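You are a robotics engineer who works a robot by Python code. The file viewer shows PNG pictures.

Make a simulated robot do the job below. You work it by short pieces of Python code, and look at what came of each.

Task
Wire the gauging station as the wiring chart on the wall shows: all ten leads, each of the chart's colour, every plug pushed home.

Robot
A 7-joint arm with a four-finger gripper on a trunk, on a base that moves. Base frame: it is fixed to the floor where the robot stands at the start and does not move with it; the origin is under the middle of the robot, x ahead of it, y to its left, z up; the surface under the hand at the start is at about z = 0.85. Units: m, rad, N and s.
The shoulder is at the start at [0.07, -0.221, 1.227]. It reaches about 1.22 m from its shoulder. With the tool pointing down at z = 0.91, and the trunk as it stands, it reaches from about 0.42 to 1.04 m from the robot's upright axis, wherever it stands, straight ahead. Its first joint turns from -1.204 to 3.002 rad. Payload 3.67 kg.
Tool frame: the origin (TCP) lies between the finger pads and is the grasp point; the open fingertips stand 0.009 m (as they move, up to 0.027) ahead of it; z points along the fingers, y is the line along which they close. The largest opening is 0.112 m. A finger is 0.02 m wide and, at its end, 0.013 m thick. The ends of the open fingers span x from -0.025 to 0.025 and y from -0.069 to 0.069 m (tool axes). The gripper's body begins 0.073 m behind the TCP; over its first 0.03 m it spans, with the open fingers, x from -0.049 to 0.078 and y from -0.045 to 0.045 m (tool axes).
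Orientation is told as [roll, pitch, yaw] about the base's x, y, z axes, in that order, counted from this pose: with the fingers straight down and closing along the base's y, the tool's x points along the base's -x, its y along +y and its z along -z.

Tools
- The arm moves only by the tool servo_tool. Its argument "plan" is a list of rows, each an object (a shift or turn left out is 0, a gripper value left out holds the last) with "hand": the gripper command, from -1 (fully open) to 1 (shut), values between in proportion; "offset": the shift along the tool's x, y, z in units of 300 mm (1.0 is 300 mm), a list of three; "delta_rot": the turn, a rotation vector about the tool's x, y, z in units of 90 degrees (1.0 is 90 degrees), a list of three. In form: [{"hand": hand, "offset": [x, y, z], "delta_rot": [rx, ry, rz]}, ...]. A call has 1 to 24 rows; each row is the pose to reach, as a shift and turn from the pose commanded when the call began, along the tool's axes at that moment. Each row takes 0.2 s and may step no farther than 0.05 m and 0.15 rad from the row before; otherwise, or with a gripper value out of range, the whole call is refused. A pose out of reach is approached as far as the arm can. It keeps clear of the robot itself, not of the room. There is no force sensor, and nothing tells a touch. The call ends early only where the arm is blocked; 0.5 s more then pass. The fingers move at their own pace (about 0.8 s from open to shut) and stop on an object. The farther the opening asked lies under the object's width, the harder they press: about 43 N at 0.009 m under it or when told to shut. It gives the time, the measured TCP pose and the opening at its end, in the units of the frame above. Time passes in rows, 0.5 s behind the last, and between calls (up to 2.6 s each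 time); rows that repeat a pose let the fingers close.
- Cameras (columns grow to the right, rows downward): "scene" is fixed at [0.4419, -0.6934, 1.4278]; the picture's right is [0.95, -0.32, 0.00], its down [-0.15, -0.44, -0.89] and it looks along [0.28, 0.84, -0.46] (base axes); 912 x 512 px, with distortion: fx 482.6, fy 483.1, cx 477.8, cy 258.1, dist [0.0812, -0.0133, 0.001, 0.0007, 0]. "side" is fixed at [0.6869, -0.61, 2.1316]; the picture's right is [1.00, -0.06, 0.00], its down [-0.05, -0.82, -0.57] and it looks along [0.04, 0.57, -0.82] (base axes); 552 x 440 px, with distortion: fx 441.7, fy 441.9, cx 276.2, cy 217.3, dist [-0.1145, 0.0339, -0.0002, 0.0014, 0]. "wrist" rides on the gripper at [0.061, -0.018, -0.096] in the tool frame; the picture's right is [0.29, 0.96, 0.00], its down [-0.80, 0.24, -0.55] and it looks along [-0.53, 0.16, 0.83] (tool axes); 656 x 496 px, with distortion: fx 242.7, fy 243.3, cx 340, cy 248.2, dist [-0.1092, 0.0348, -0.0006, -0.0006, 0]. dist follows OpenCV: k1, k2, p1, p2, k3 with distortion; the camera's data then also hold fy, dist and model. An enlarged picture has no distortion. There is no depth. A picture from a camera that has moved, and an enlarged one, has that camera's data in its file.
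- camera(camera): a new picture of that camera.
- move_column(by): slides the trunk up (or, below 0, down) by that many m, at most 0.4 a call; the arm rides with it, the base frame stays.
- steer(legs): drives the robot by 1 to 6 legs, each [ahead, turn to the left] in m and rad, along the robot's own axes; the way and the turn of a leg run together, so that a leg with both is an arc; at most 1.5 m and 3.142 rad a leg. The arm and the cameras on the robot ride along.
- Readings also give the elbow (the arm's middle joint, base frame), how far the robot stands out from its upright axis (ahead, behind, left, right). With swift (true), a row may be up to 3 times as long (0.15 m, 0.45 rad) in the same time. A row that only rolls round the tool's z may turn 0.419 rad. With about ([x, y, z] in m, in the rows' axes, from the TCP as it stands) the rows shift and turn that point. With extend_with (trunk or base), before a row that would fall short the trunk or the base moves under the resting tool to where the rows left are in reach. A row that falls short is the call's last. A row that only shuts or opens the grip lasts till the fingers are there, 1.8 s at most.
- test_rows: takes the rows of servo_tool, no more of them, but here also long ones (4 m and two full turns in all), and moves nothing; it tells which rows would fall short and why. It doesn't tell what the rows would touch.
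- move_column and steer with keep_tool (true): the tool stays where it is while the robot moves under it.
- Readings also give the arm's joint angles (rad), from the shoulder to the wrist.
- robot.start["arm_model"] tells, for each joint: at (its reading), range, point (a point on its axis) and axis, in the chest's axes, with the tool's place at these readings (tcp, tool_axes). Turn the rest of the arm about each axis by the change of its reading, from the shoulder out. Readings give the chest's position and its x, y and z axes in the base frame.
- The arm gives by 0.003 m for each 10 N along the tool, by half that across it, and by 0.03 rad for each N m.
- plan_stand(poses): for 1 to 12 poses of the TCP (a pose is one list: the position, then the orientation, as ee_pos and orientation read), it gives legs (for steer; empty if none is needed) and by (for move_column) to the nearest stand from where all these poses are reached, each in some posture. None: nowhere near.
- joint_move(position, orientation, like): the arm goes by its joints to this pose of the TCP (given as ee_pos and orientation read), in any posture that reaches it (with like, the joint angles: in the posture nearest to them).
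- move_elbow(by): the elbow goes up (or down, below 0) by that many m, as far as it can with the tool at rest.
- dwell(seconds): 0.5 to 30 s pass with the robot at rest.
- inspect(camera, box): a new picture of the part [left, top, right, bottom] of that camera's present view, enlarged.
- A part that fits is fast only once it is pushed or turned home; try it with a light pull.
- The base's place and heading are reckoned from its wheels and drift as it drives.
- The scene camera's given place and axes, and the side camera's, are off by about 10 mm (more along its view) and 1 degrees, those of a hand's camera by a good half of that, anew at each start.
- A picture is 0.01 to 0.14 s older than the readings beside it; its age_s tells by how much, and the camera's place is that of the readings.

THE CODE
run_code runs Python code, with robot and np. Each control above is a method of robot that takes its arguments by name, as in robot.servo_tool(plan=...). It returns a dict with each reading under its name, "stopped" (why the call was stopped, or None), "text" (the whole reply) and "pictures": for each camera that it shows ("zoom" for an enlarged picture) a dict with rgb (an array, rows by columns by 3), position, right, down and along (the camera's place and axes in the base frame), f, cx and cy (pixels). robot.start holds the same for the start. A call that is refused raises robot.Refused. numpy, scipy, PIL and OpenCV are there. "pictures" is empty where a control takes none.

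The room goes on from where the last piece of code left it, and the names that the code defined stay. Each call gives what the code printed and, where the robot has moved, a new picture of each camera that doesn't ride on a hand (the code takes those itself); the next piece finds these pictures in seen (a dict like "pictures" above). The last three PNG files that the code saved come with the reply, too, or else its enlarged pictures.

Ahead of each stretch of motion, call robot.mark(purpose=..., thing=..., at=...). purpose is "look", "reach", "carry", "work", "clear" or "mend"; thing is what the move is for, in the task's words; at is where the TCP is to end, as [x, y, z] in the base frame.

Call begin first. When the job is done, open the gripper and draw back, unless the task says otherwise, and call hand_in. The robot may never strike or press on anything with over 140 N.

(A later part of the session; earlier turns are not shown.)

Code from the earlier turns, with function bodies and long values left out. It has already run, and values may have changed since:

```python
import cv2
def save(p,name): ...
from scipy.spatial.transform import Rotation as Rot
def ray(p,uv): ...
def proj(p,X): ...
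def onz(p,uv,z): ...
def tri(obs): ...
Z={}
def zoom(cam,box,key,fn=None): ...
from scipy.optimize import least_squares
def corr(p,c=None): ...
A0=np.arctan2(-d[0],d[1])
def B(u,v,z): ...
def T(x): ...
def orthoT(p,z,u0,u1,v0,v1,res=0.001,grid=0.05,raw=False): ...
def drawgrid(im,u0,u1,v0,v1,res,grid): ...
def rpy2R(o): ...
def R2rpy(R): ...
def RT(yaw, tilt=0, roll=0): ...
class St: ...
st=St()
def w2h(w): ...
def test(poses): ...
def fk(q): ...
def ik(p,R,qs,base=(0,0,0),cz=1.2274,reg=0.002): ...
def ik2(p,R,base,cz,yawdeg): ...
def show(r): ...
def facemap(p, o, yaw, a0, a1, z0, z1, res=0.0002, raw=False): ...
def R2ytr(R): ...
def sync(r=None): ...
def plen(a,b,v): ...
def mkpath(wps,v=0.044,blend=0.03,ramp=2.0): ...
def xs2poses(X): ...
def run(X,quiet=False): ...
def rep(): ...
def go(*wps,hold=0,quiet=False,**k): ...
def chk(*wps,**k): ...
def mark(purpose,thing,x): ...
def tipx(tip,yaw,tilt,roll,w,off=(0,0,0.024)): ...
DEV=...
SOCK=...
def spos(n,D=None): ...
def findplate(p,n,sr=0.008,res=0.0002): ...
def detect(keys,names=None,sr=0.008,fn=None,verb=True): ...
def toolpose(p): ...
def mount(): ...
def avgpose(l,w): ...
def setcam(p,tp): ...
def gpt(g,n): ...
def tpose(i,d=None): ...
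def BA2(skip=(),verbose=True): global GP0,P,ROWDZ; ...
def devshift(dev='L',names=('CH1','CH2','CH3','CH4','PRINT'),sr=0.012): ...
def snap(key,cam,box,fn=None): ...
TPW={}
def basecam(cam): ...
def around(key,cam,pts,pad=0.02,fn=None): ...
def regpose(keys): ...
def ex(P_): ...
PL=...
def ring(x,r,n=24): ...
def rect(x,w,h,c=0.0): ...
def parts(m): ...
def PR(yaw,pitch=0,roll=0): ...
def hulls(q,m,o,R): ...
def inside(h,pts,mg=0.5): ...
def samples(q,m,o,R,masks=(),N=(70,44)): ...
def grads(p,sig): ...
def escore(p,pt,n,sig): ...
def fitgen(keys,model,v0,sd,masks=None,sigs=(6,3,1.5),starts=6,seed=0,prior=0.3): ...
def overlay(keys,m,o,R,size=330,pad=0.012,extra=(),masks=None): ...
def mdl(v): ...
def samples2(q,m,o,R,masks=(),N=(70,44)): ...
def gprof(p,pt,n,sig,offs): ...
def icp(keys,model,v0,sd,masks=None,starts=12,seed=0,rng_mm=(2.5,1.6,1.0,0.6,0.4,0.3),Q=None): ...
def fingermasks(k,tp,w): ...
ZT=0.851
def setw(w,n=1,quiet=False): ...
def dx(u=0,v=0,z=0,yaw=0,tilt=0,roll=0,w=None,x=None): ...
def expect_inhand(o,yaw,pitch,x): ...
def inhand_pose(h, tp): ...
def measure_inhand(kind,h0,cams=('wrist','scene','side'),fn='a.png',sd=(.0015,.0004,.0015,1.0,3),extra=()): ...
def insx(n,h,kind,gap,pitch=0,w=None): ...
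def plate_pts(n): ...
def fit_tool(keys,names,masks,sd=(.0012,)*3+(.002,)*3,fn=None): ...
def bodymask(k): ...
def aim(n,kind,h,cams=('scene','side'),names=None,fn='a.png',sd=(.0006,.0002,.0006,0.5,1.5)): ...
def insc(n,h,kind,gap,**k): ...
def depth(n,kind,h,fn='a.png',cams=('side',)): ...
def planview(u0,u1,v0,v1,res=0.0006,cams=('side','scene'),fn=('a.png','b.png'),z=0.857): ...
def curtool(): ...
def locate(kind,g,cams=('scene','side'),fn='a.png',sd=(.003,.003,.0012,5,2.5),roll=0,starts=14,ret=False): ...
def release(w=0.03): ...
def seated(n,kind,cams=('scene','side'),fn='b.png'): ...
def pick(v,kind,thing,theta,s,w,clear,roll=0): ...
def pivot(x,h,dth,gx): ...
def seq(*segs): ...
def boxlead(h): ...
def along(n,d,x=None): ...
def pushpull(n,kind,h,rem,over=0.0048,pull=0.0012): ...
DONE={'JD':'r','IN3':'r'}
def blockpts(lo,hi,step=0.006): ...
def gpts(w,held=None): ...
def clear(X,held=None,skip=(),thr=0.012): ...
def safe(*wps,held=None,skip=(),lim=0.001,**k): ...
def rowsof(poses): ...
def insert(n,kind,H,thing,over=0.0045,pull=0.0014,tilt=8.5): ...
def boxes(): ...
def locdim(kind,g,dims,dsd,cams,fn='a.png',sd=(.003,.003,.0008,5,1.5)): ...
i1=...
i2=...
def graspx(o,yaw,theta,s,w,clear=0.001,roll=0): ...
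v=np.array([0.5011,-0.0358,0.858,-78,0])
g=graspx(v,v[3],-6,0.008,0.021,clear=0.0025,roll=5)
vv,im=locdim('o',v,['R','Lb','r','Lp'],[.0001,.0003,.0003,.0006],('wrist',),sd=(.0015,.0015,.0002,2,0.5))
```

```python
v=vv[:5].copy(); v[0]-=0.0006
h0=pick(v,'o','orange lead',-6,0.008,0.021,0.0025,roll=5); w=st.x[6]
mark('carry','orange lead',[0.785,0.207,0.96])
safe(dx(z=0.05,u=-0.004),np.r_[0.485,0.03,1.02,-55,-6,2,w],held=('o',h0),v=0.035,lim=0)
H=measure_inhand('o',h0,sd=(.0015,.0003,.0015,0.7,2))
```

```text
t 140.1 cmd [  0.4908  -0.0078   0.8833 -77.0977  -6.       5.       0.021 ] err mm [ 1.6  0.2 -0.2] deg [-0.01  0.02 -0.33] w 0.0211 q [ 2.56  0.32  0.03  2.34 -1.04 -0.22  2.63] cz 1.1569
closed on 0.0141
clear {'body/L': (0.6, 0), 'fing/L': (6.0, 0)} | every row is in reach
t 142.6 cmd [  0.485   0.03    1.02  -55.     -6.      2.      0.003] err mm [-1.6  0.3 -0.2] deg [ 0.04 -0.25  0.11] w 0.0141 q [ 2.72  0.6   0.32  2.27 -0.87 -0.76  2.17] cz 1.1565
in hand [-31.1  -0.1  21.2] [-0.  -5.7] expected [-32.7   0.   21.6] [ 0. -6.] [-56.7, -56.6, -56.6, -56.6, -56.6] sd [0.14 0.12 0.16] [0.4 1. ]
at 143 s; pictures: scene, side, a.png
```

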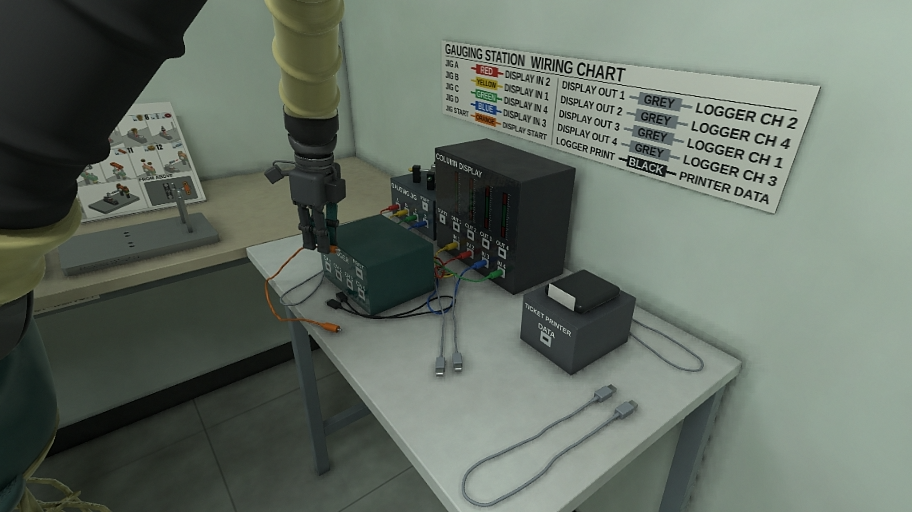

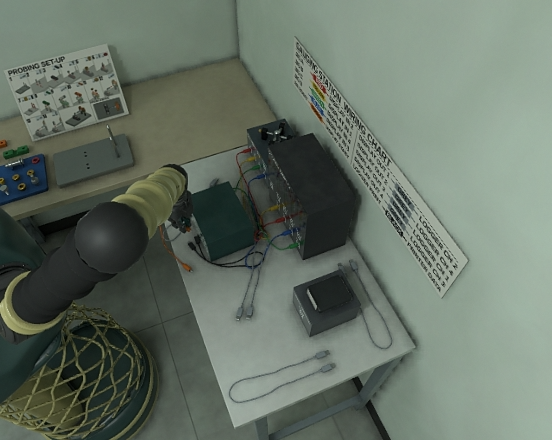

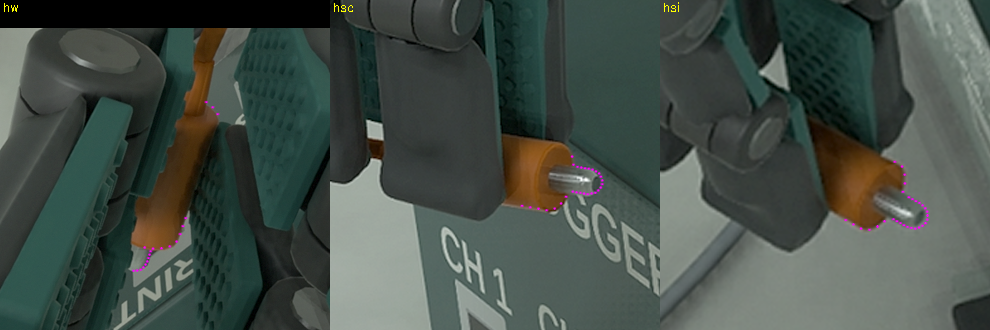

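```python
st.off=np.array([-0.0005,0.0,0.001]); st.doff=np.zeros(3)
pre=insc('JS',H,'o',0.008); mark('carry','orange lead',pre)
safe(np.r_[0.62,0.17,1.03,-20,-6,0,w],dx(x=pre,u=-0.025,z=0.04),pre,held=('o',H))
H=aim('JS','o',H); print(clear([insc('JS',H,'o',-0.0098)],held=('o',H)))
```

```text
clear {'plug/J': (7.5, 10)} | every row is in reach
t 145.7 cmd [ 0.7864  0.2072  0.9642 -0.4207 -5.717   0.      0.003 ] err mm [0.7 1.2 1.1] deg [-0.06 -0.13  0.06] w 0.0141 q [ 2.03  0.39  0.73  1.24 -0.82 -1.23  0.93] cz 1.1566
tool fit: true-cmd mm [-0.   0.8  0.9] deg [ 0.04 -0.11  0.05] inliers 36 / 44
in hand [-31.5  -0.2  21.6] [ 0.  -5.1] was [-31.1  -0.1  21.2] [-0.  -5.7] [-33.3, -32.9, -32.9] | tip-socket mm (in,left,up) [-7.2  0.8 -0.7] axis deg (left,up) [ 0.1 -0.7]
{'plug/J': (-9.9, 0), 'fing/J': (4.2, 0)}
at 146 s; pictures: scene, side, a.png
```

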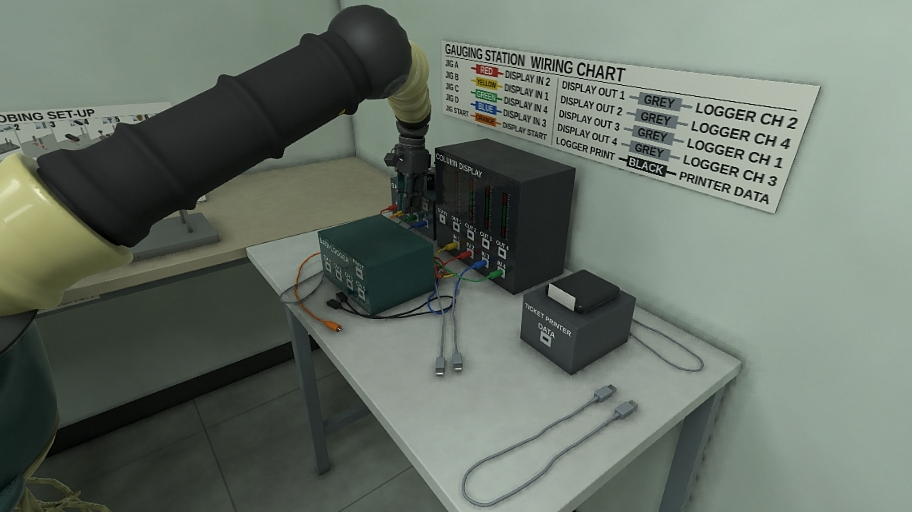

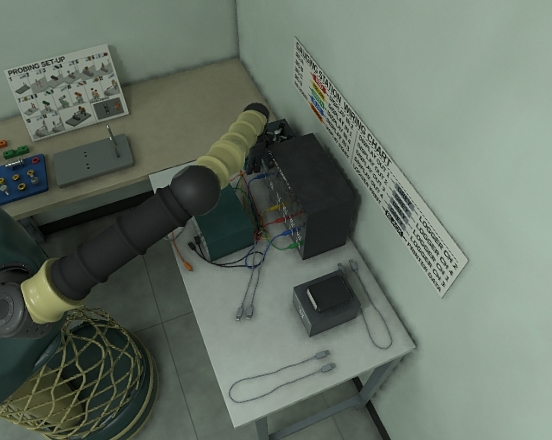

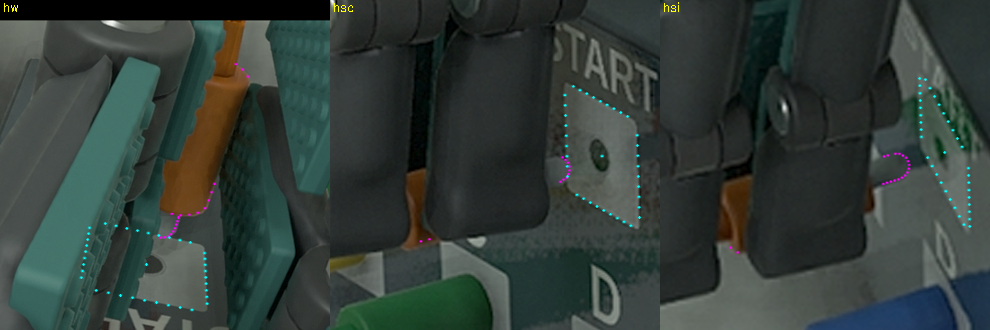

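```python
H=insert('JS','o',H,'orange lead')
zoom('scene',[270,240,422,345],'t','b.png')
v=locate('o',[0.463,-0.045,0.858,-70,0],sd=(.004,.004,.0005,6,1))
```

```text
t 146.9 cmd [ 0.8076  0.2063  0.9644 -0.5139 -5.0255 -0.0512  0.003 ] err mm [-3.9  1.2  1. ] deg [ 0.16 -0.53 -0.01] w 0.0141 q [ 2.01  0.39  0.75  1.18 -0.83 -1.25  0.91] cz 1.1574
tool fit: true-cmd mm [-2.5  0.9  0.6] deg [ 0.09 -0.33  0.  ] inliers 0 / 50
body front - socket mm (in,left,up) [ 1.92  0.09 -0.39]
push deflection mm 2.5
tool fit: true-cmd mm [-1.   1.   1.1] deg [ 0.12 -0.09  0.09] inliers 41 / 50
body front - socket mm (in,left,up) [-0.38  0.31  0.19]
PULLED OUT?
plug [  0.4663  -0.0465   0.8585 -71.9977  -0.0918] [-109.1, -108.3, -107.0, -106.3, -101.2] sd [0.09 0.19 0.18] [0.3 0.5]
at 148 s; pictures: scene, side, b.png, a.png
```

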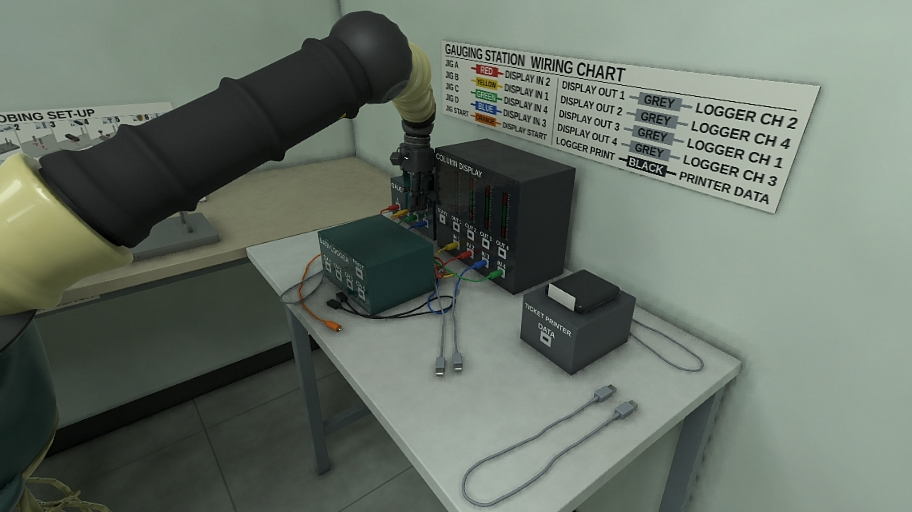

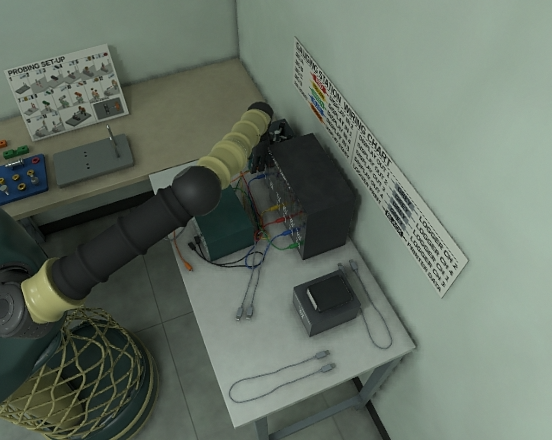

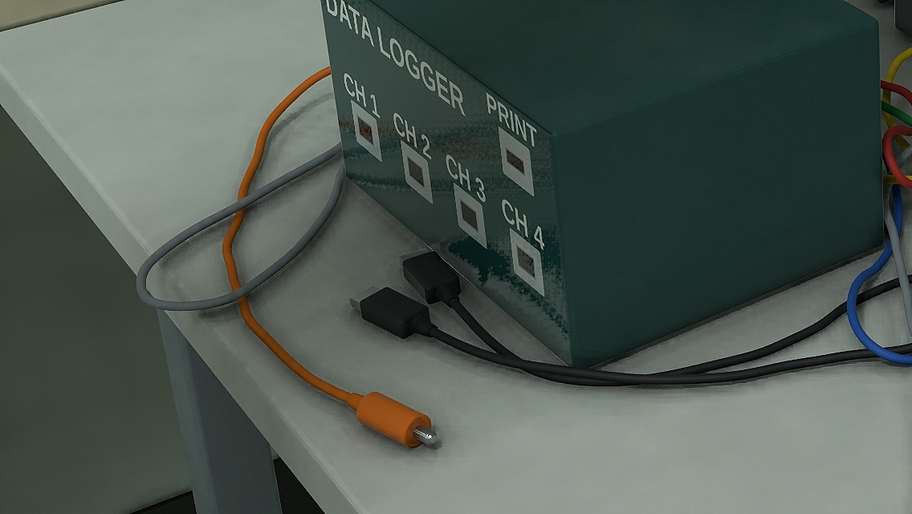

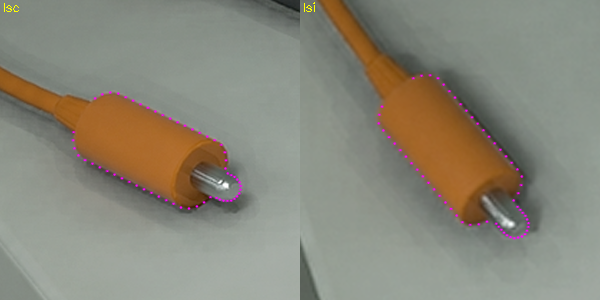

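```python
def depth(n,kind,h,fn='a.png',cams=('side',)):
    m=PL[kind]; names=[s for s in SOCK if SOCK[s][0]==SOCK[n][0]]
    p=zoom('wrist',[300,220,380,280],'t'); TPW['t%.1f'%st.last['time']]=avgpose([toolpose(p),(np.array(st.last['ee_pos']),rpy2R(st.last['orientation']))],[1,1])
    snap('hw','wrist',[270,215,390,345]); snap('hl','wrist',[90,190,300,370]); snap('hr','wrist',[400,190,640,400]); tp=TPW[Z['hw']['pid']]; o,R=inhand_pose(h,tp)
    wk=['hw','hl','hr']; MK={k:fingermasks(k,tp,st.last['width'])+bodymask(k)+hulls(corr(Z[k]),m,o,R)[:1] for k in wk}
    tp=fit_tool(wk,names,MK,sd=(.0016,)*3+(.002,)*3); o,R=inhand_pose(h,tp); d=DEV[SOCK[n][0]]; Rd=Rot.from_euler('z',d['yaw']).as_matrix(); e=Rd.T@(o-spos(n))
    print('body front - socket mm (in,left,up)',np.round(e*1e3,2)); return e
go(along('JS',-0.0022),v=0.005,ramp=1); e=depth('JS','o',H)
seated('JS','o',cams=('wrist','scene','side'),fn='a.png');
```

```text
t 148.2 cmd [ 0.8015  0.2064  0.9644 -0.5139 -5.0255 -0.0512  0.003 ] err mm [1.8 1.  0.6] deg [0.14 0.27 0.22] w 0.0141 q [ 2.02  0.39  0.74  1.2  -0.83 -1.24  0.92] cz 1.158
tool fit: true-cmd mm [0.8 0.6 1.2] deg [0.15 0.22 0.19] inliers 41 / 49
body front - socket mm (in,left,up) [-0.61  0.01  0.45]
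JS seated mm [-0.28  0.02  0.  ] [-0.1  0.1] [-14.5, -14.5] sd 0.26
at 148 s; pictures: scene, side, a.png
```

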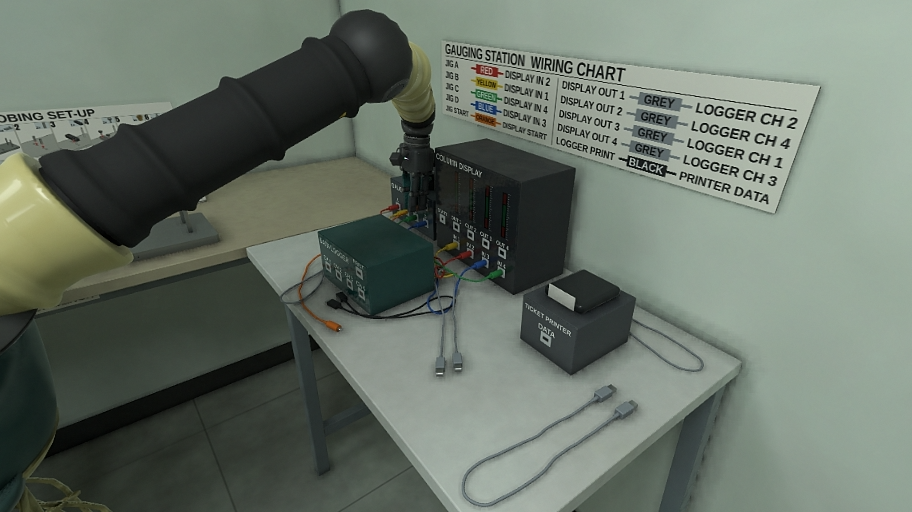

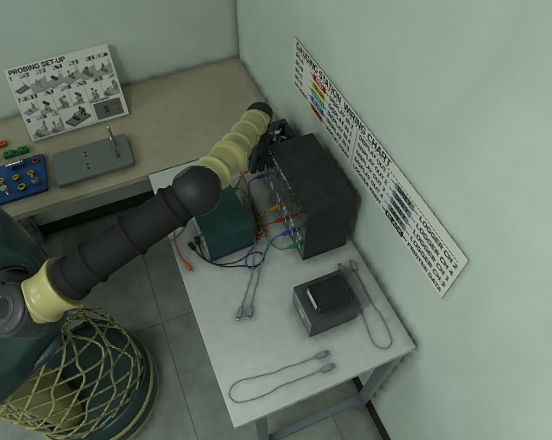

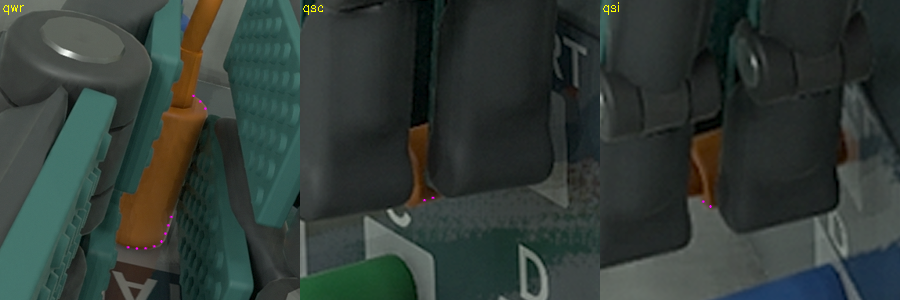

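```python
DONE['JS']='o'
g=graspx(v,v[3],4,0.014,0.028,clear=0.0005)
mark('clear','orange lead',dx(z=0.04,u=-0.015)); release(0.026)
mark('reach','orange lead',g)
safe(dx(z=0.04,u=-0.02),np.r_[0.62,0.15,1.03,-25,0,0,0.028],np.r_[0.47,0.03,1.01,-62,4,0,0.028],dx(x=g,z=0.06),dx(x=g,z=0.026),skip=('JS',),blend=0.03)
v=locate('o',v,cams=('wrist',),sd=(.0015,.0015,.0003,1.5,0.5),starts=8); print(st.off)
seated('JS','o'); around('t','side',[B(0.45,0.1,0.86),B(0.8,0.35,0.86)],0.01,'c.png');
```

```text
clear {'fing/J': (7.4, 0)} | every row is in reach
t 152.5 cmd [  0.4537  -0.0078   0.906  -71.9977   4.       0.       0.028 ] err mm [-0.   1.3  0.9] deg [-0.08  0.13  0.11] w 0.028 q [ 2.59  0.29  0.14  2.37 -1.04 -0.45  2.66] cz 1.1575
plug [  0.4666  -0.0458   0.8584 -72.5367  -0.1518] [-55.8, -54.8, -54.8, -54.7, -54.7] sd [0.15 0.24 0.29] [0.3 0.5]
[-0.0004  0.0005  0.0008]
JS seated mm [-0.45 -0.13 -0.23] [-0.2 -0. ] [-102.8, -102.7] sd 0.13
at 152 s; pictures: scene, side, a.png, b.png, c.png
```

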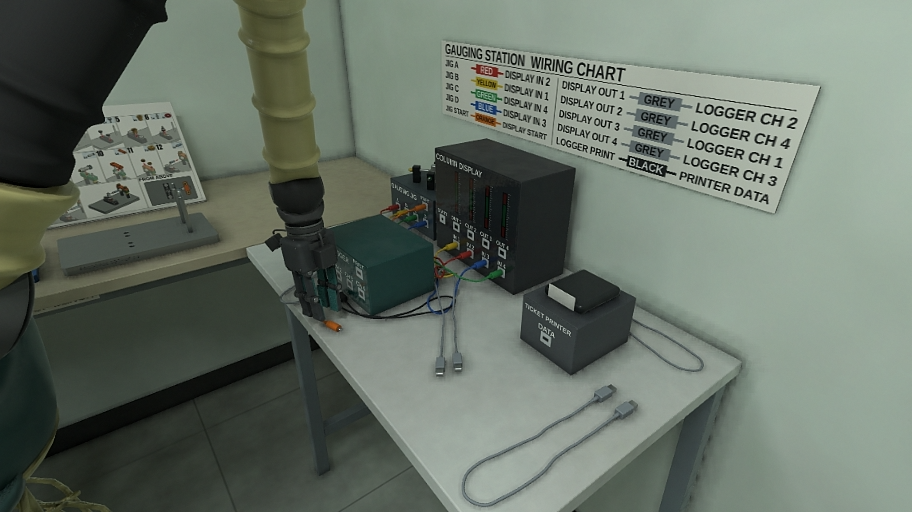

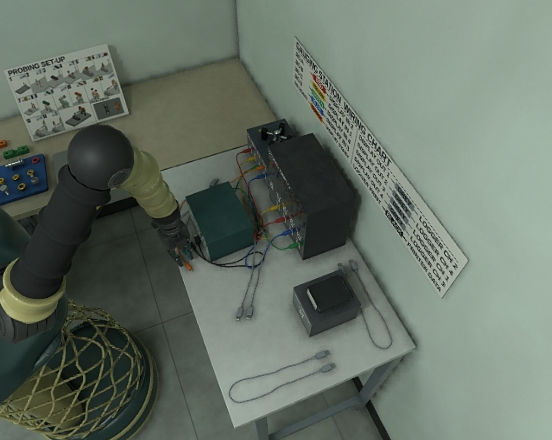

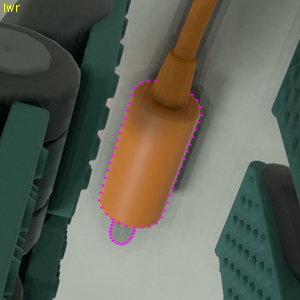

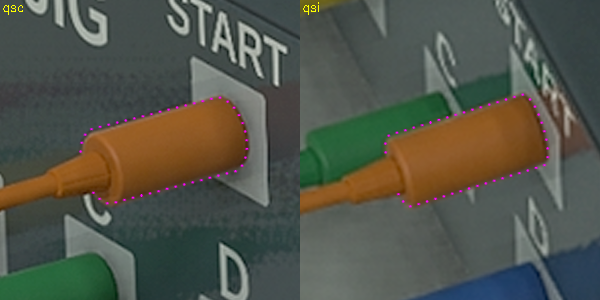

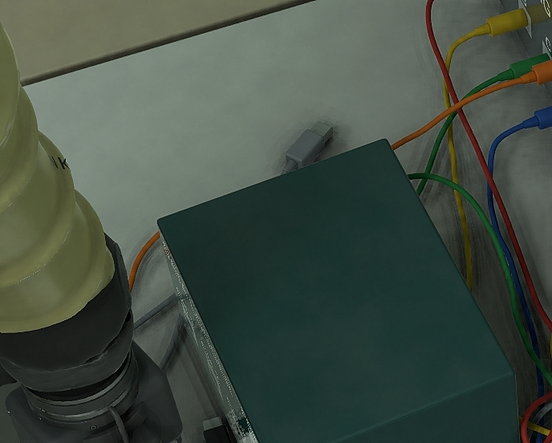

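```python
h0=pick(v,'o','orange lead',4,0.014,0.028,0.0005); w=st.x[6]
st.off=np.array([-0.001,0.0,0.0005]); st.doff=np.zeros(3)
pre=insc('DS',h0,'o',0.008,pitch=2.5); mark('carry','orange lead',pre)
safe(dx(z=0.08),np.r_[0.49,-0.03,1.17,-40,5,0,w],np.r_[0.66,0.04,1.09,-10,6,0,w],dx(x=pre,u=-0.02,z=0.04),pre,held=('o',h0),blend=0.04)
H=aim('DS','o',h0,sd=(.0015,.0003,.0015,0.7,2)); print(clear([insc('DS',H,'o',-0.0098,pitch=2.5)],held=('o',H)))
```

```text
t 153.3 cmd [  0.4548  -0.0075   0.8792 -72.5367   4.       0.       0.028 ] err mm [-0.4  2.1  1.3] deg [-0.01  0.07  0.06] w 0.028 q [ 2.53  0.22  0.1   2.36 -1.03 -0.36  2.67] cz 1.1576
closed on 0.014
clear {'plug/D': (7.0, 17)} | every row is in reach
t 158.0 cmd [ 0.7633  0.112   0.9598 -0.4504  6.6518  0.      0.003 ] err mm [ 0.   1.  -1.7] deg [ 0.1  -0.18  0.06] w 0.014 q [ 2.23  0.51  0.55  1.59 -1.02 -0.96  1.09] cz 1.1545
tool fit: true-cmd mm [ 0.2  0.2 -0.4] deg [-0.01 -0.19 -0.01] inliers 183 / 203
in hand [-39.4  -0.1  25.4] [-0.1  5.1] was [-39.1   0.   24.3] [0.  4.2] [-72.8, -72.8, -72.1] | tip-socket mm (in,left,up) [-6.5  0.1 -2.2] axis deg (left,up) [-0.1  1.3]
{'plug/D': (-9.7, 0), 'box/D': (5.5, 0)}
at 158 s; pictures: scene, side, a.png
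```

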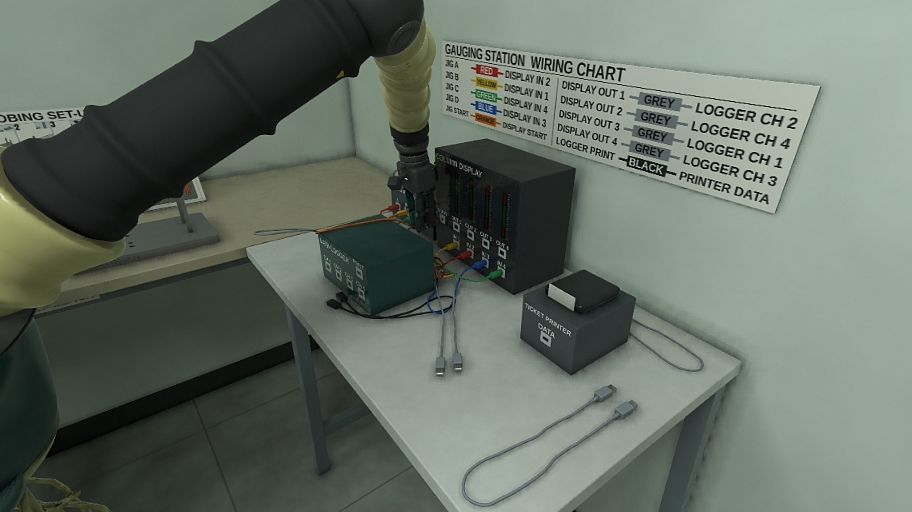

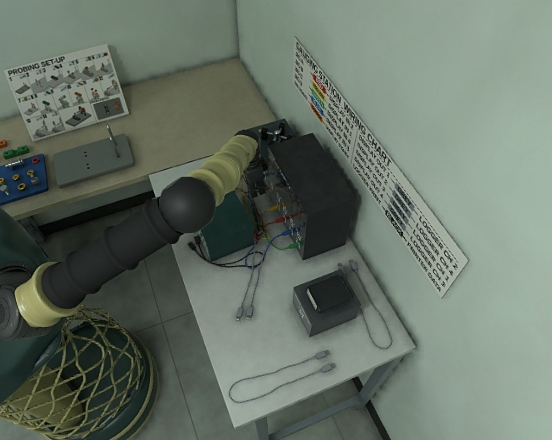

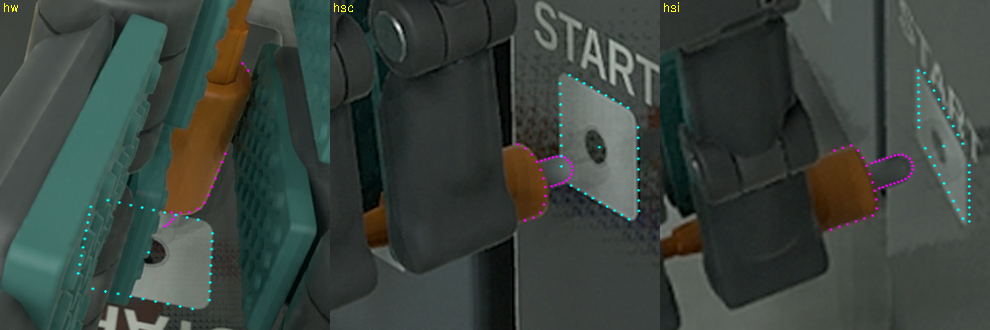

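```python
def insert(n,kind,H,thing,over=0.0045,pull=0.0014,tilt=8.5,pitch=0):
    m=PL[kind]; Lp=m['Lp']; wd=2*m.get('R',m.get('w')); ws=st.x[6]; kk=dict(v=0.008 if Lp>0.02 else 0.005,blend=0.002,ramp=1.5)
    mark('work',thing,insc(n,H,kind,-Lp)); Hl=H.copy(); Hl[4]+=pitch
    if SOCK[n][0]=='D' and boxlead(Hl)>-0.0015:
        d1=min(Lp-boxlead(H)-0.0022,Lp-0.006); assert d1>0.005
        x1=insc(n,H,kind,-d1); gx=(-0.025+H[0]+m['Lb'])/2; x2,H2=pivot(x1,H,tilt-H[4],gx); assert boxlead(H2)<-0.002
        run(seq(([insc(n,H,kind,0.004),x1],kk),(wd-0.0022,1),([x2],dict(ramp=1.5)),(float(ws),1),([along(n,Lp-d1+over,x2)],kk))); H=H2
    else: go(insc(n,H,kind,0.003,pitch=pitch),insc(n,H,kind,-Lp-over,pitch=pitch),**kk)
    off0=st.off.copy(); e1=depth(n,kind,H); defl=-(T(TPW[Z['hw']['pid']][0]-st.p)-off0)[0]; print('push deflection mm %.1f'%(defl*1e3))
    if e1[0]<-0.0018: print('NOT HOME'); return H
    go(along(n,-(defl+pull)),v=0.006,ramp=1,quiet=True); e2=depth(n,kind,H)
    if e2[0]>e1[0]-0.0006: DONE[n]=kind; print(n,'holds')
    else: print('PULLED OUT?')
    return H
H=insert('DS','o',H,'orange lead',pitch=1.5)
seated('DS','o',cams=('wrist','scene','side'),fn='a.png'); zoom('scene',[240,190,440,300],'t','b.png'); snap('t','wrist',[0,0,656,496],'c.png');
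```

```text
t 159.7 cmd [ 0.784   0.1116  0.9618 -0.337   6.8359  0.0057  0.003 ] err mm [-5.1  1.  -0.8] deg [-0.02 -0.71 -0.06] w 0.014 q [ 2.21  0.51  0.56  1.54 -1.   -0.98  1.05] cz 1.1544
tool fit: true-cmd mm [-4.6  0.3  0.6] deg [-0.   -0.76 -0.08] inliers 149 / 156
body front - socket mm (in,left,up) [-0.53 -0.01  0.32]
push deflection mm 4.8
tool fit: true-cmd mm [ 1.4  0.2 -0. ] deg [-0.03 -0.09 -0.  ] inliers 147 / 154
body front - socket mm (in,left,up) [-0.54 -0.04  0.24]
DS holds
DS seated mm [-0.58  0.03  0.06] [-0.3 -0.4] [-45.6, -44.9] sd 0.17
at 161 s; pictures: scene, side, a.png, b.png, c.png
```

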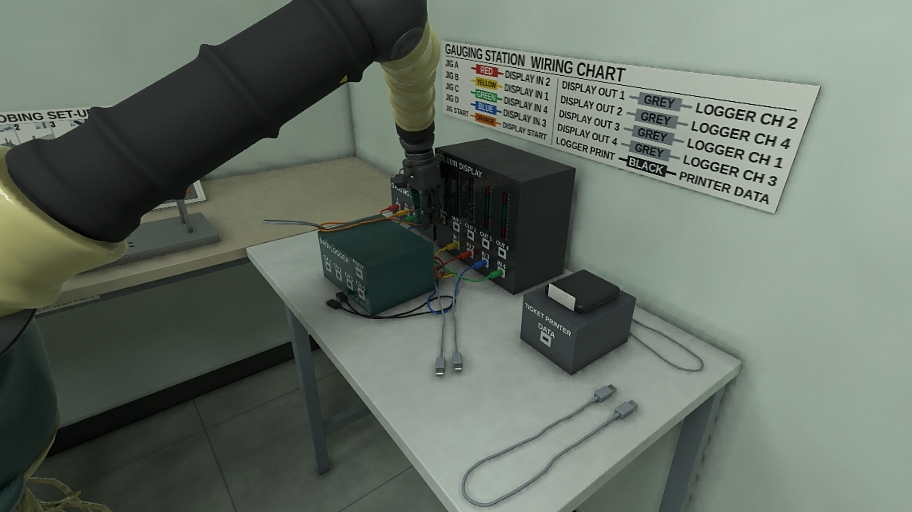

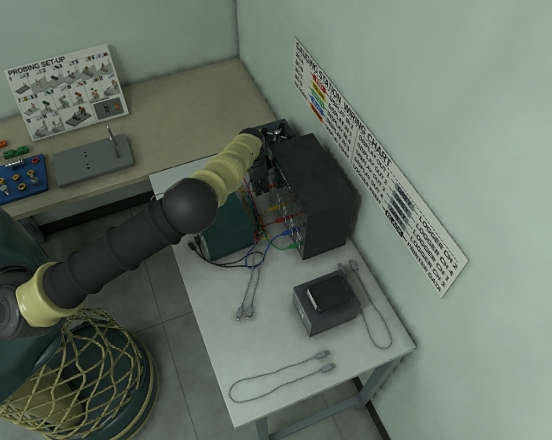

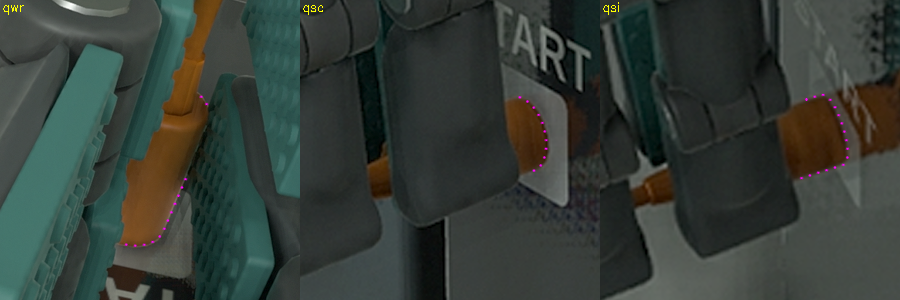

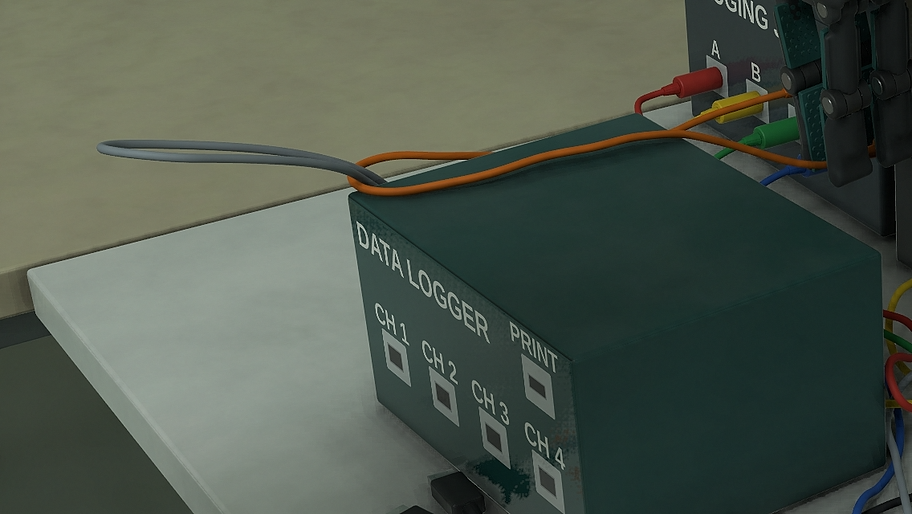

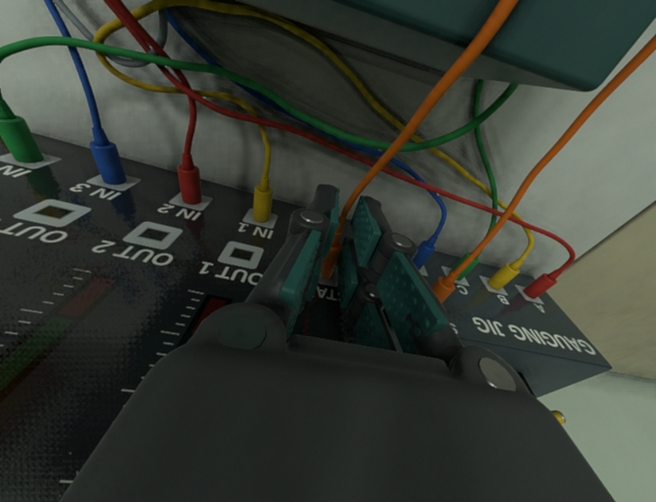

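```python
mark('clear','orange lead',dx(z=0.04,u=-0.015)); release(0.026)
tgt=np.r_[0.635,0.27,1.05,25,0,0,0.034]
mark('reach','grey lead',tgt)
safe(dx(z=0.05,u=-0.02),np.r_[0.71,0.17,1.05,10,3,0,0.03],tgt,skip=('DS',))
snap('t','wrist',[130,0,530,330],'a.png'); around('t2','side',[B(0.5,0.15,0.86),B(0.75,0.33,0.86)],0.01,'b.png'); print(st.last['elbow'])
```

```text
clear {'box/D': (6.6, 0)} | every row is in reach
t 164.3 cmd [ 0.635  0.27   1.05  25.     0.     0.     0.034] err mm [-0.1  1.2  0.7] deg [-0.15  0.   -0.29] w 0.033 q [ 2.25  0.36  0.79  1.6  -0.89 -1.15  0.83] cz 1.1559
[0.4961, 0.0196, 1.4439]
at 164 s; pictures: scene, side, a.png, b.png
```

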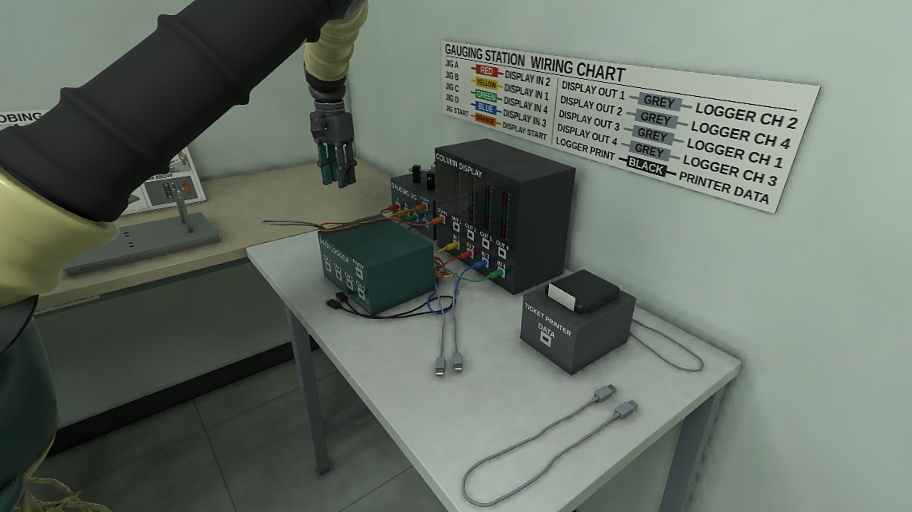

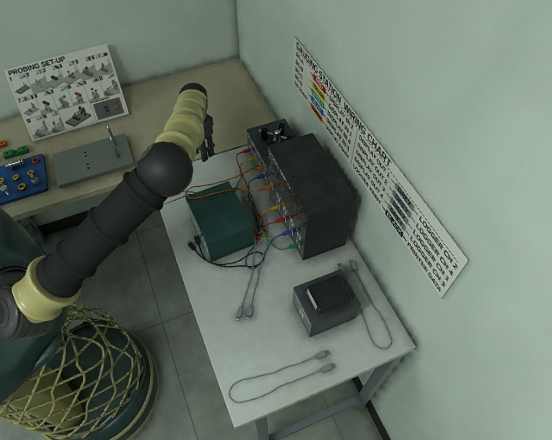

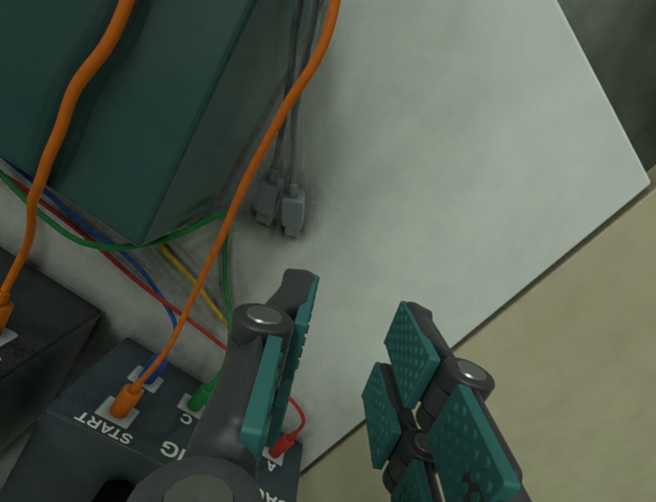

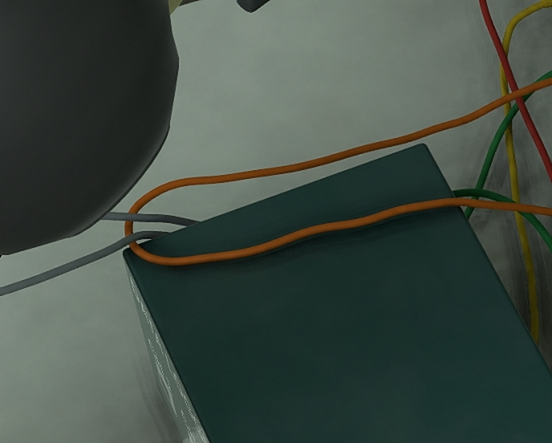

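```python
snap('ga','wrist',[250,60,380,190],'a.png'); snap('gb','wrist',[200,0,420,150]); zoom('scene',[245,195,397,280],'gc','b.png'); zoom('side',[140,165,232,239],'gd','c.png')
q=corr(Z['t']); print(T(onz(q,(266,203),0.858)),T(onz(q,(293,208),0.858)), T(onz(q,(145,242),0.967)))
```

```text
[0.6473 0.2049 0.858 ] [0.6361 0.2227 0.858 ] [0.6816 0.1752 0.967 ]
at 164 s; pictures: a.png, b.png, c.png
```

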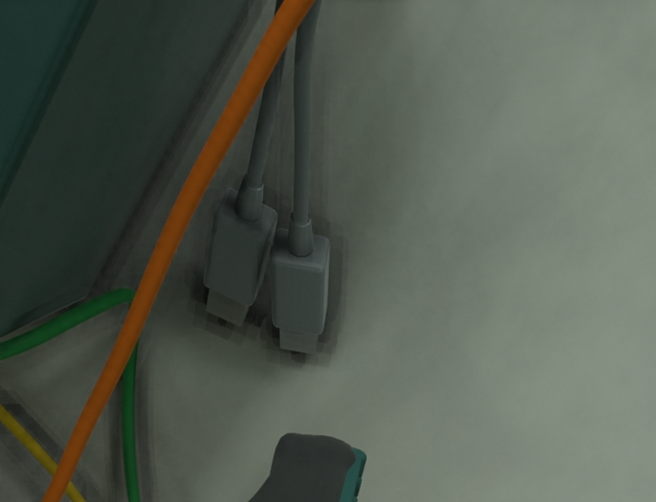

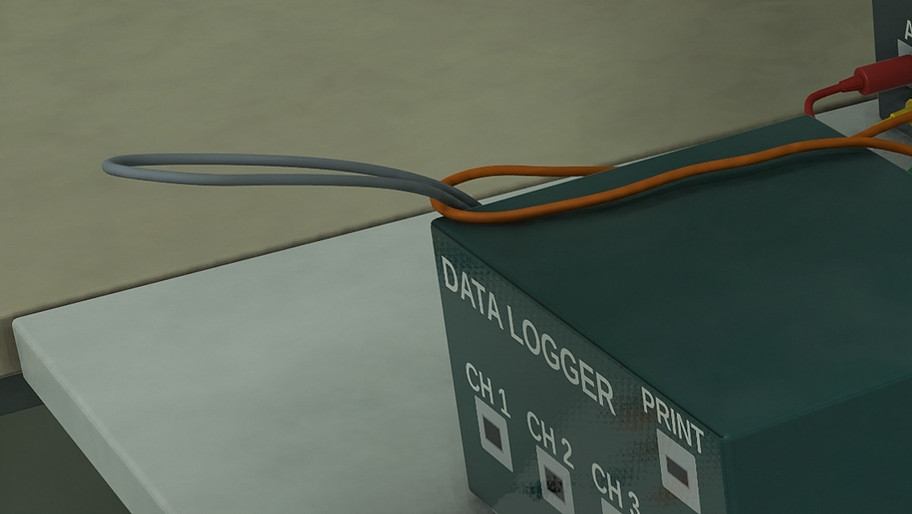

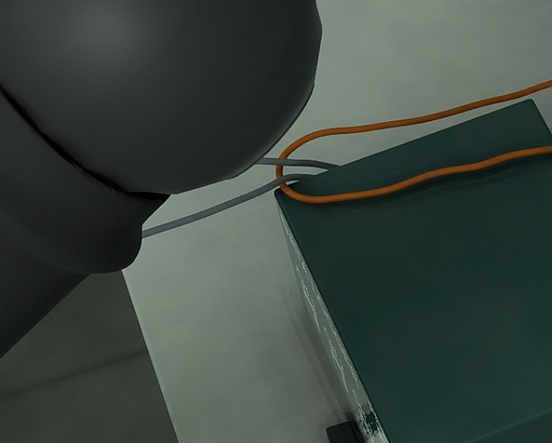

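```python
va,i1=locdim('g',[0.748,-0.472,0.857,0,0],['w','h','Lb','pw','ph','Lp'],[.0005,.0005,.0015,.0005,.0005,.0015],('scene','side'),None,sd=(.003,.003,.0008,4,1))
vb,i2=locdim('g',[0.746,-0.514,0.857,0,0],['w','h','Lb','pw','ph','Lp'],[.0005,.0005,.0015,.0005,.0005,.0015],('scene','side'),None,sd=(.003,.003,.0008,4,1))
save(np.hstack([i1,i2]),'a.png')
```

```text
plug [ 0.7448 -0.4693  0.8575 -3.4104  0.126 ] {'w': 7.95, 'h': 6.5, 'Lb': 26.97, 'pw': 6.16, 'ph': 4.2, 'Lp': 12.76} [-87.5, -87.5, -86.2, -86.1, -85.8] [0.11 0.21 0.34 0.17 0.28 0.3 ]
plug [ 0.7443 -0.5108  0.8567 -2.8588 -0.1153] {'w': 8.15, 'h': 6.08, 'Lb': 27.53, 'pw': 6.17, 'ph': 4.01, 'Lp': 13.37} [-79.4, -79.1, -78.7, -78.5, -78.5] [0.1  0.22 0.31 0.16 0.35 0.29]
at 164 s; pictures: a.png
```

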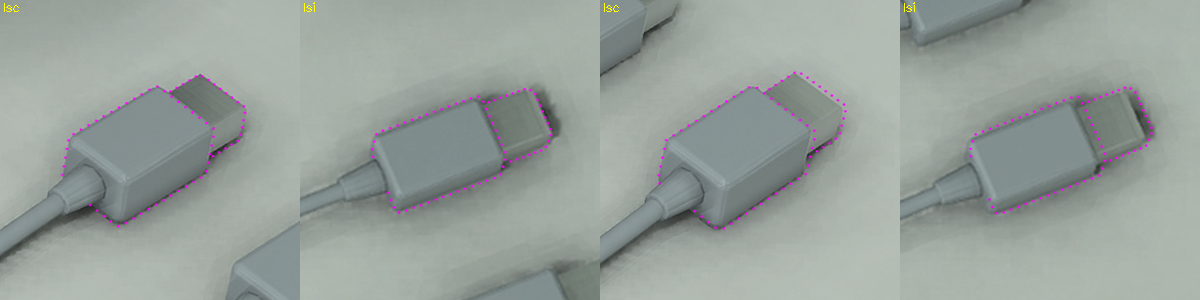

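```python
PL['g'].update(w=0.008,h=0.0062,Lb=0.0273,pw=0.006,ph=0.004,Lp=0.0127)
def standing(v):
    m=PL['g']; R=PR(v[2],v[3],v[4]); low=(np.vstack(parts(m)[:2])@R.T)[:,2].min(); return m,B(v[0],v[1],ZT-low),R
q=corr(Z['ga']); ims=[]
for px,yaw in [((231,297),0),((299,333),10)]:
    g0=T(onz(q,px,0.863))
    v_,sc,s_=icp(['ga'],standing,[g0[0],g0[1],yaw,-25,0],[.002,.002,8,10,8],None,starts=30,rng_mm=(2.5,1.6,1.0,0.6,0.4,0.3)); print(v_,T(standing(v_)[1]),sc,s_)
    ims.append(overlay(['ga'],*standing(v_),size=330))
save(np.hstack(ims),'a.png')
def curve3d(p1,pts1,p2,pts2):
    q1,q2=corr(p1),corr(p2); pts2=np.array(pts2,float); s=np.r_[0,np.cumsum(np.linalg.norm(np.diff(pts2,axis=0),axis=1))]; t=np.linspace(0,s[-1],300)
    C=np.c_[np.interp(t,s,pts2[:,0]),np.interp(t,s,pts2[:,1])]; out=[]
    for a in pts1:
        r=[tri([(q1,a),(q2,c)]) for c in C[::2]]; j=int(np.argmin([np.abs(e[0]).sum()+np.abs(e[1]).sum() for X,e in r])); out.append(T(r[j][0])); print(a,T(r[j][0]),r[j][1])
    return np.array(out)
curve3d(Z['gd'],[(145,234),(200,216),(250,194),(290,179)],Z['gc'],[(104,166),(140,178),(220,181),(300,180),(380,184),(430,192),(470,209)])
curve3d(Z['gd'],[(265,161),(310,163)],Z['gc'],[(104,166),(140,158),(220,158),(300,161),(380,170),(430,182),(478,205)])
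curve3d(Z['gd'],[(280,170),(330,132),(420,120),(320,199),(400,182)],Z['gc'],[(610,171),(520,170),(460,178),(435,200),(450,214),(490,219),(600,199),(700,168)]);
```

```text
[  0.6511   0.2078  14.0908 -28.4084  -6.054 ] [0.6511 0.2078 0.8604] [-29.6, -24.8, -23.7, -23.7, -23.1] [0.0002 0.0002 0.4249 1.1722 1.8833]
[  0.6457   0.2288  19.0391 -33.8615  -0.5134] [0.6457 0.2288 0.8606] [-24.2, -23.1, -23.1, -22.9, -22.7] [0.0002 0.0002 0.7162 1.1425 1.6793]
(145, 234) [0.4518 0.12   1.0191] [array([-0. , -0.3]), array([-0.2,  0.1])]
(200, 216) [0.4824 0.1305 1.0069] [array([-0.4, -0.4]), array([0.3, 0.2])]
(250, 194) [0.5131 0.1482 0.9901] [array([ 0.2, -0.2]), array([-0.6,  0. ])]
(290, 179) [0.5381 0.1658 0.9708] [array([ 0.1, -0.3]), array([-0.4,  0.1])]
(265, 161) [0.5282 0.177  0.9792] [array([ 0.1, -0.2]), array([-0.5,  0.1])]
(310, 163) [0.5526 0.182  0.9601] [array([-0.8, -0.5]), array([1.1, 0.4])]
(280, 170) [0.5349 0.1753 0.9698] [array([ 0.1, -0.3]), array([-0.4,  0.1])]
(330, 132) [0.57   0.1963 0.9637] [array([-0. , -0.3]), array([-0.2,  0.1])]
(420, 120) [0.6246 0.2054 0.9389] [array([-0.3, -0.3]), array([0.2, 0.2])]
(320, 199) [0.5471 0.1249 0.9961] [array([-0.2, -0.3]), array([0.1, 0.2])]
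(400, 182) [0.5951 0.1387 0.9713] [array([ 0.4, -0.1]), array([-0.9, -0. ])]
at 164 s; pictures: a.png
```

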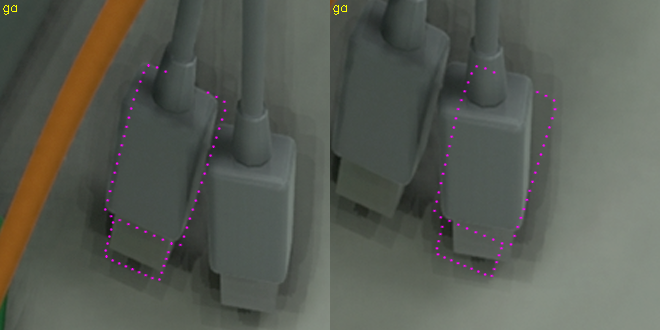

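```python
def bright(p,box=None,s=1,gain=None):
    im=p['rgb'].astype(np.float32) if isinstance(p,dict) else p.astype(np.float32)
    if box: im=im[box[1]:box[3],box[0]:box[2]]
    lo,hi=np.percentile(im,[0.5,99]); im=np.clip((im-lo)/(hi-lo),0,1)**0.8*255
    return cv2.resize(im.astype(np.uint8),None,fx=s,fy=s,interpolation=cv2.INTER_CUBIC)
ims=[snap('ge','wrist',[262,84,342,160])['rgb'].astype(np.float32) for i in range(4)]; Z['ge']['rgb']=np.mean(ims,0).astype(np.uint8); Z['ge'].pop('_g',None)
save(bright(Z['ge'],s=1.5),'a.png')
```

```text
at 164 s; pictures: a.png
```

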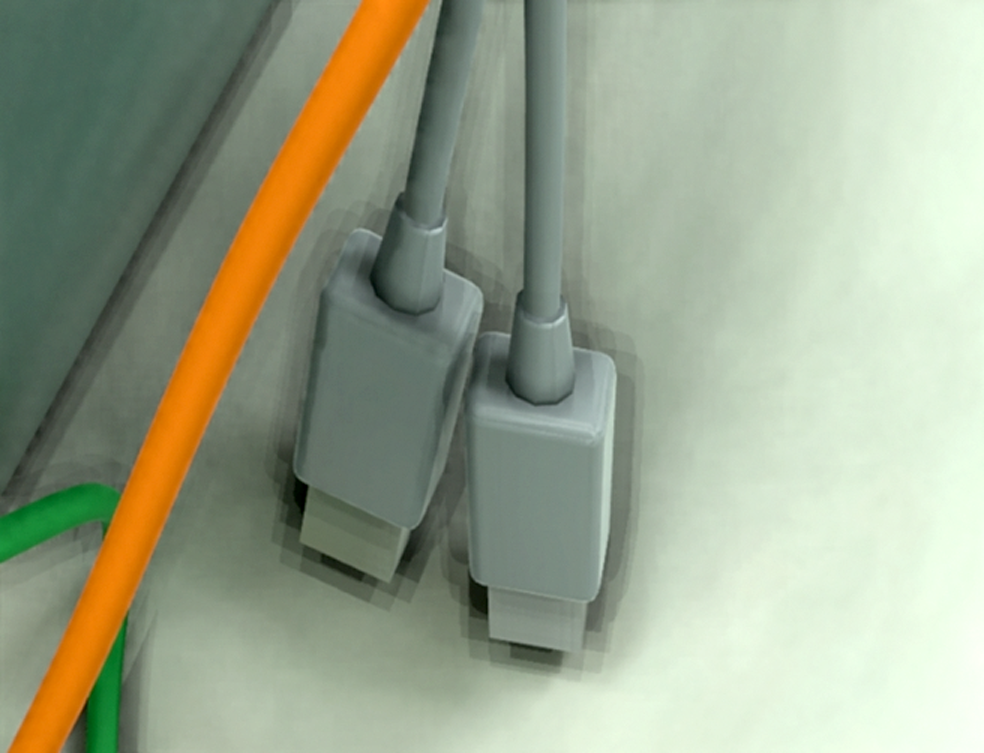

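```python
def cornerfit(key,pts,g0,s=1.0,kind='g',table=True,others=()):
    m=PL[kind]; w,h,Lb=m['w']-.0002,m['h']-.0002,m['Lb']
    M={'rR':(-Lb,-w,h),'rL':(-Lb,w,h),'fR':(0,-w,h),'fL':(0,w,h),'sR':(m['Lp']-.0015,-m['pw'],m['ph']),'sL':(m['Lp']-.0015,m['pw'],m['ph']),'bR':(-Lb,-w,-h),'bL':(-Lb,w,-h),'t':(-Lb-.008,0,0)}
    def r(v):
        R=PR(*v[3:6]); o=B(*v[:3]); out=[]
        for k,pp,ss in [(key,pts,s)]+list(others):
            out.append((proj(corr(Z[k]),[o+R@np.array(M[n]) for n in pp]).reshape(-1,2)-np.array(list(pp.values()))/ss).ravel())
        if table: out.append([((np.vstack(parts(m)[:2])@R.T)[:,2].min()+o[2]-ZT)/0.0002])
        return np.concatenate(out)
    so=least_squares(r,g0,x_scale=[.001]*3+[1]*3); print(np.round(so.x,4),'res',np.round(so.fun,1)); return so.x
vo=cornerfit('ge',dict(rR=(469,413),rL=(603,432),fR=(471,584),fL=(595,603),sR=(489,638),sL=(581,652),bR=(484,334),bL=(616,356),t=(542,305)),[0.645,0.228,0.86,10,-25,0],1.5)
vi=cornerfit('ge',dict(rR=(322,298),rL=(443,360),fR=(295,480),fL=(412,530),sR=(300,542),sL=(389,582),bR=(356,228),bL=(484,294),t=(424,212)),[0.651,0.207,0.86,10,-25,0],1.5)
for v_ in (vo,vi): R=PR(*v_[3:]); print('rear',T(B(*v_[:3])-0.0273*R[:,0]))
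curve3d(Z['t'],[(333,25),(300,85),(265,145),(232,212),(205,275)],Z['t2'],[(135,215),(170,186),(230,177),(300,165),(360,150),(420,134),(470,118),(520,95)]);
```

```text
[  0.6435   0.2288   0.861   31.8406 -37.8836  -1.3707] res [-2.2 -3.7  2.  -0.1 -0.4  1.2  1.6  2.4 -0.5  0.7  0.7  1.5 -3.  -6.   1.  -4.2  0.9  8.9 -0.8]
[  0.65     0.2077   0.8606  18.0111 -34.6036   1.6818] res [-2.7 -5.4  7.2 -1.2 -3.3 -1.1  1.2  5.4 -0.3 -0.3  1.4  2.1 -0.5 -5.1  2.6 -3.8 -5.3 10.3 -1.1]
rear [0.6252 0.2175 0.8777]
rear [0.6287 0.2007 0.8761]
(333, 25) [0.7465 0.377  0.729 ] [array([-0.2,  0.5]), array([-0.3, -0.2])]
(300, 85) [0.7689 0.3862 0.718 ] [array([-0.3,  1.1]), array([-0.4,  0. ])]
(265, 145) [0.789 0.392 0.715] [array([ 0.2, -0.9]), array([ 0.1, -0.6])]
(232, 212) [0.8071 0.3968 0.7154] [array([  2.1, -12.5]), array([ 2.6, -5. ])]
(205, 275) [0.8096 0.3911 0.7322] [array([  4.1, -46.3]), array([  8.2, -18. ])]
at 164 s; pictures: none, as the robot has not moved
```

```python
tgt=np.r_[0.455,0.14,1.085,28,0,0,0.02]
mark('mend','grey lead',tgt)
safe(np.r_[0.55,0.2,1.085,27,0,0,0.025],tgt)
snap('ga','wrist',[150,0,530,330],'a.png'); zoom('scene',[245,175,397,260],'gc','b.png'); print(st.last['elbow'])
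```

```text
clear {} | every row is in reach
t 166.5 cmd [ 0.455  0.14   1.085 28.     0.     0.     0.02 ] err mm [-1.2  0.9 -0.2] deg [ 0.12  0.17 -0.17] w 0.0201 q [ 2.54  0.56  0.76  2.15 -0.94 -1.08  1.03] cz 1.1563
[0.4764, -0.142, 1.5149]
at 167 s; pictures: scene, side, a.png, b.png
```

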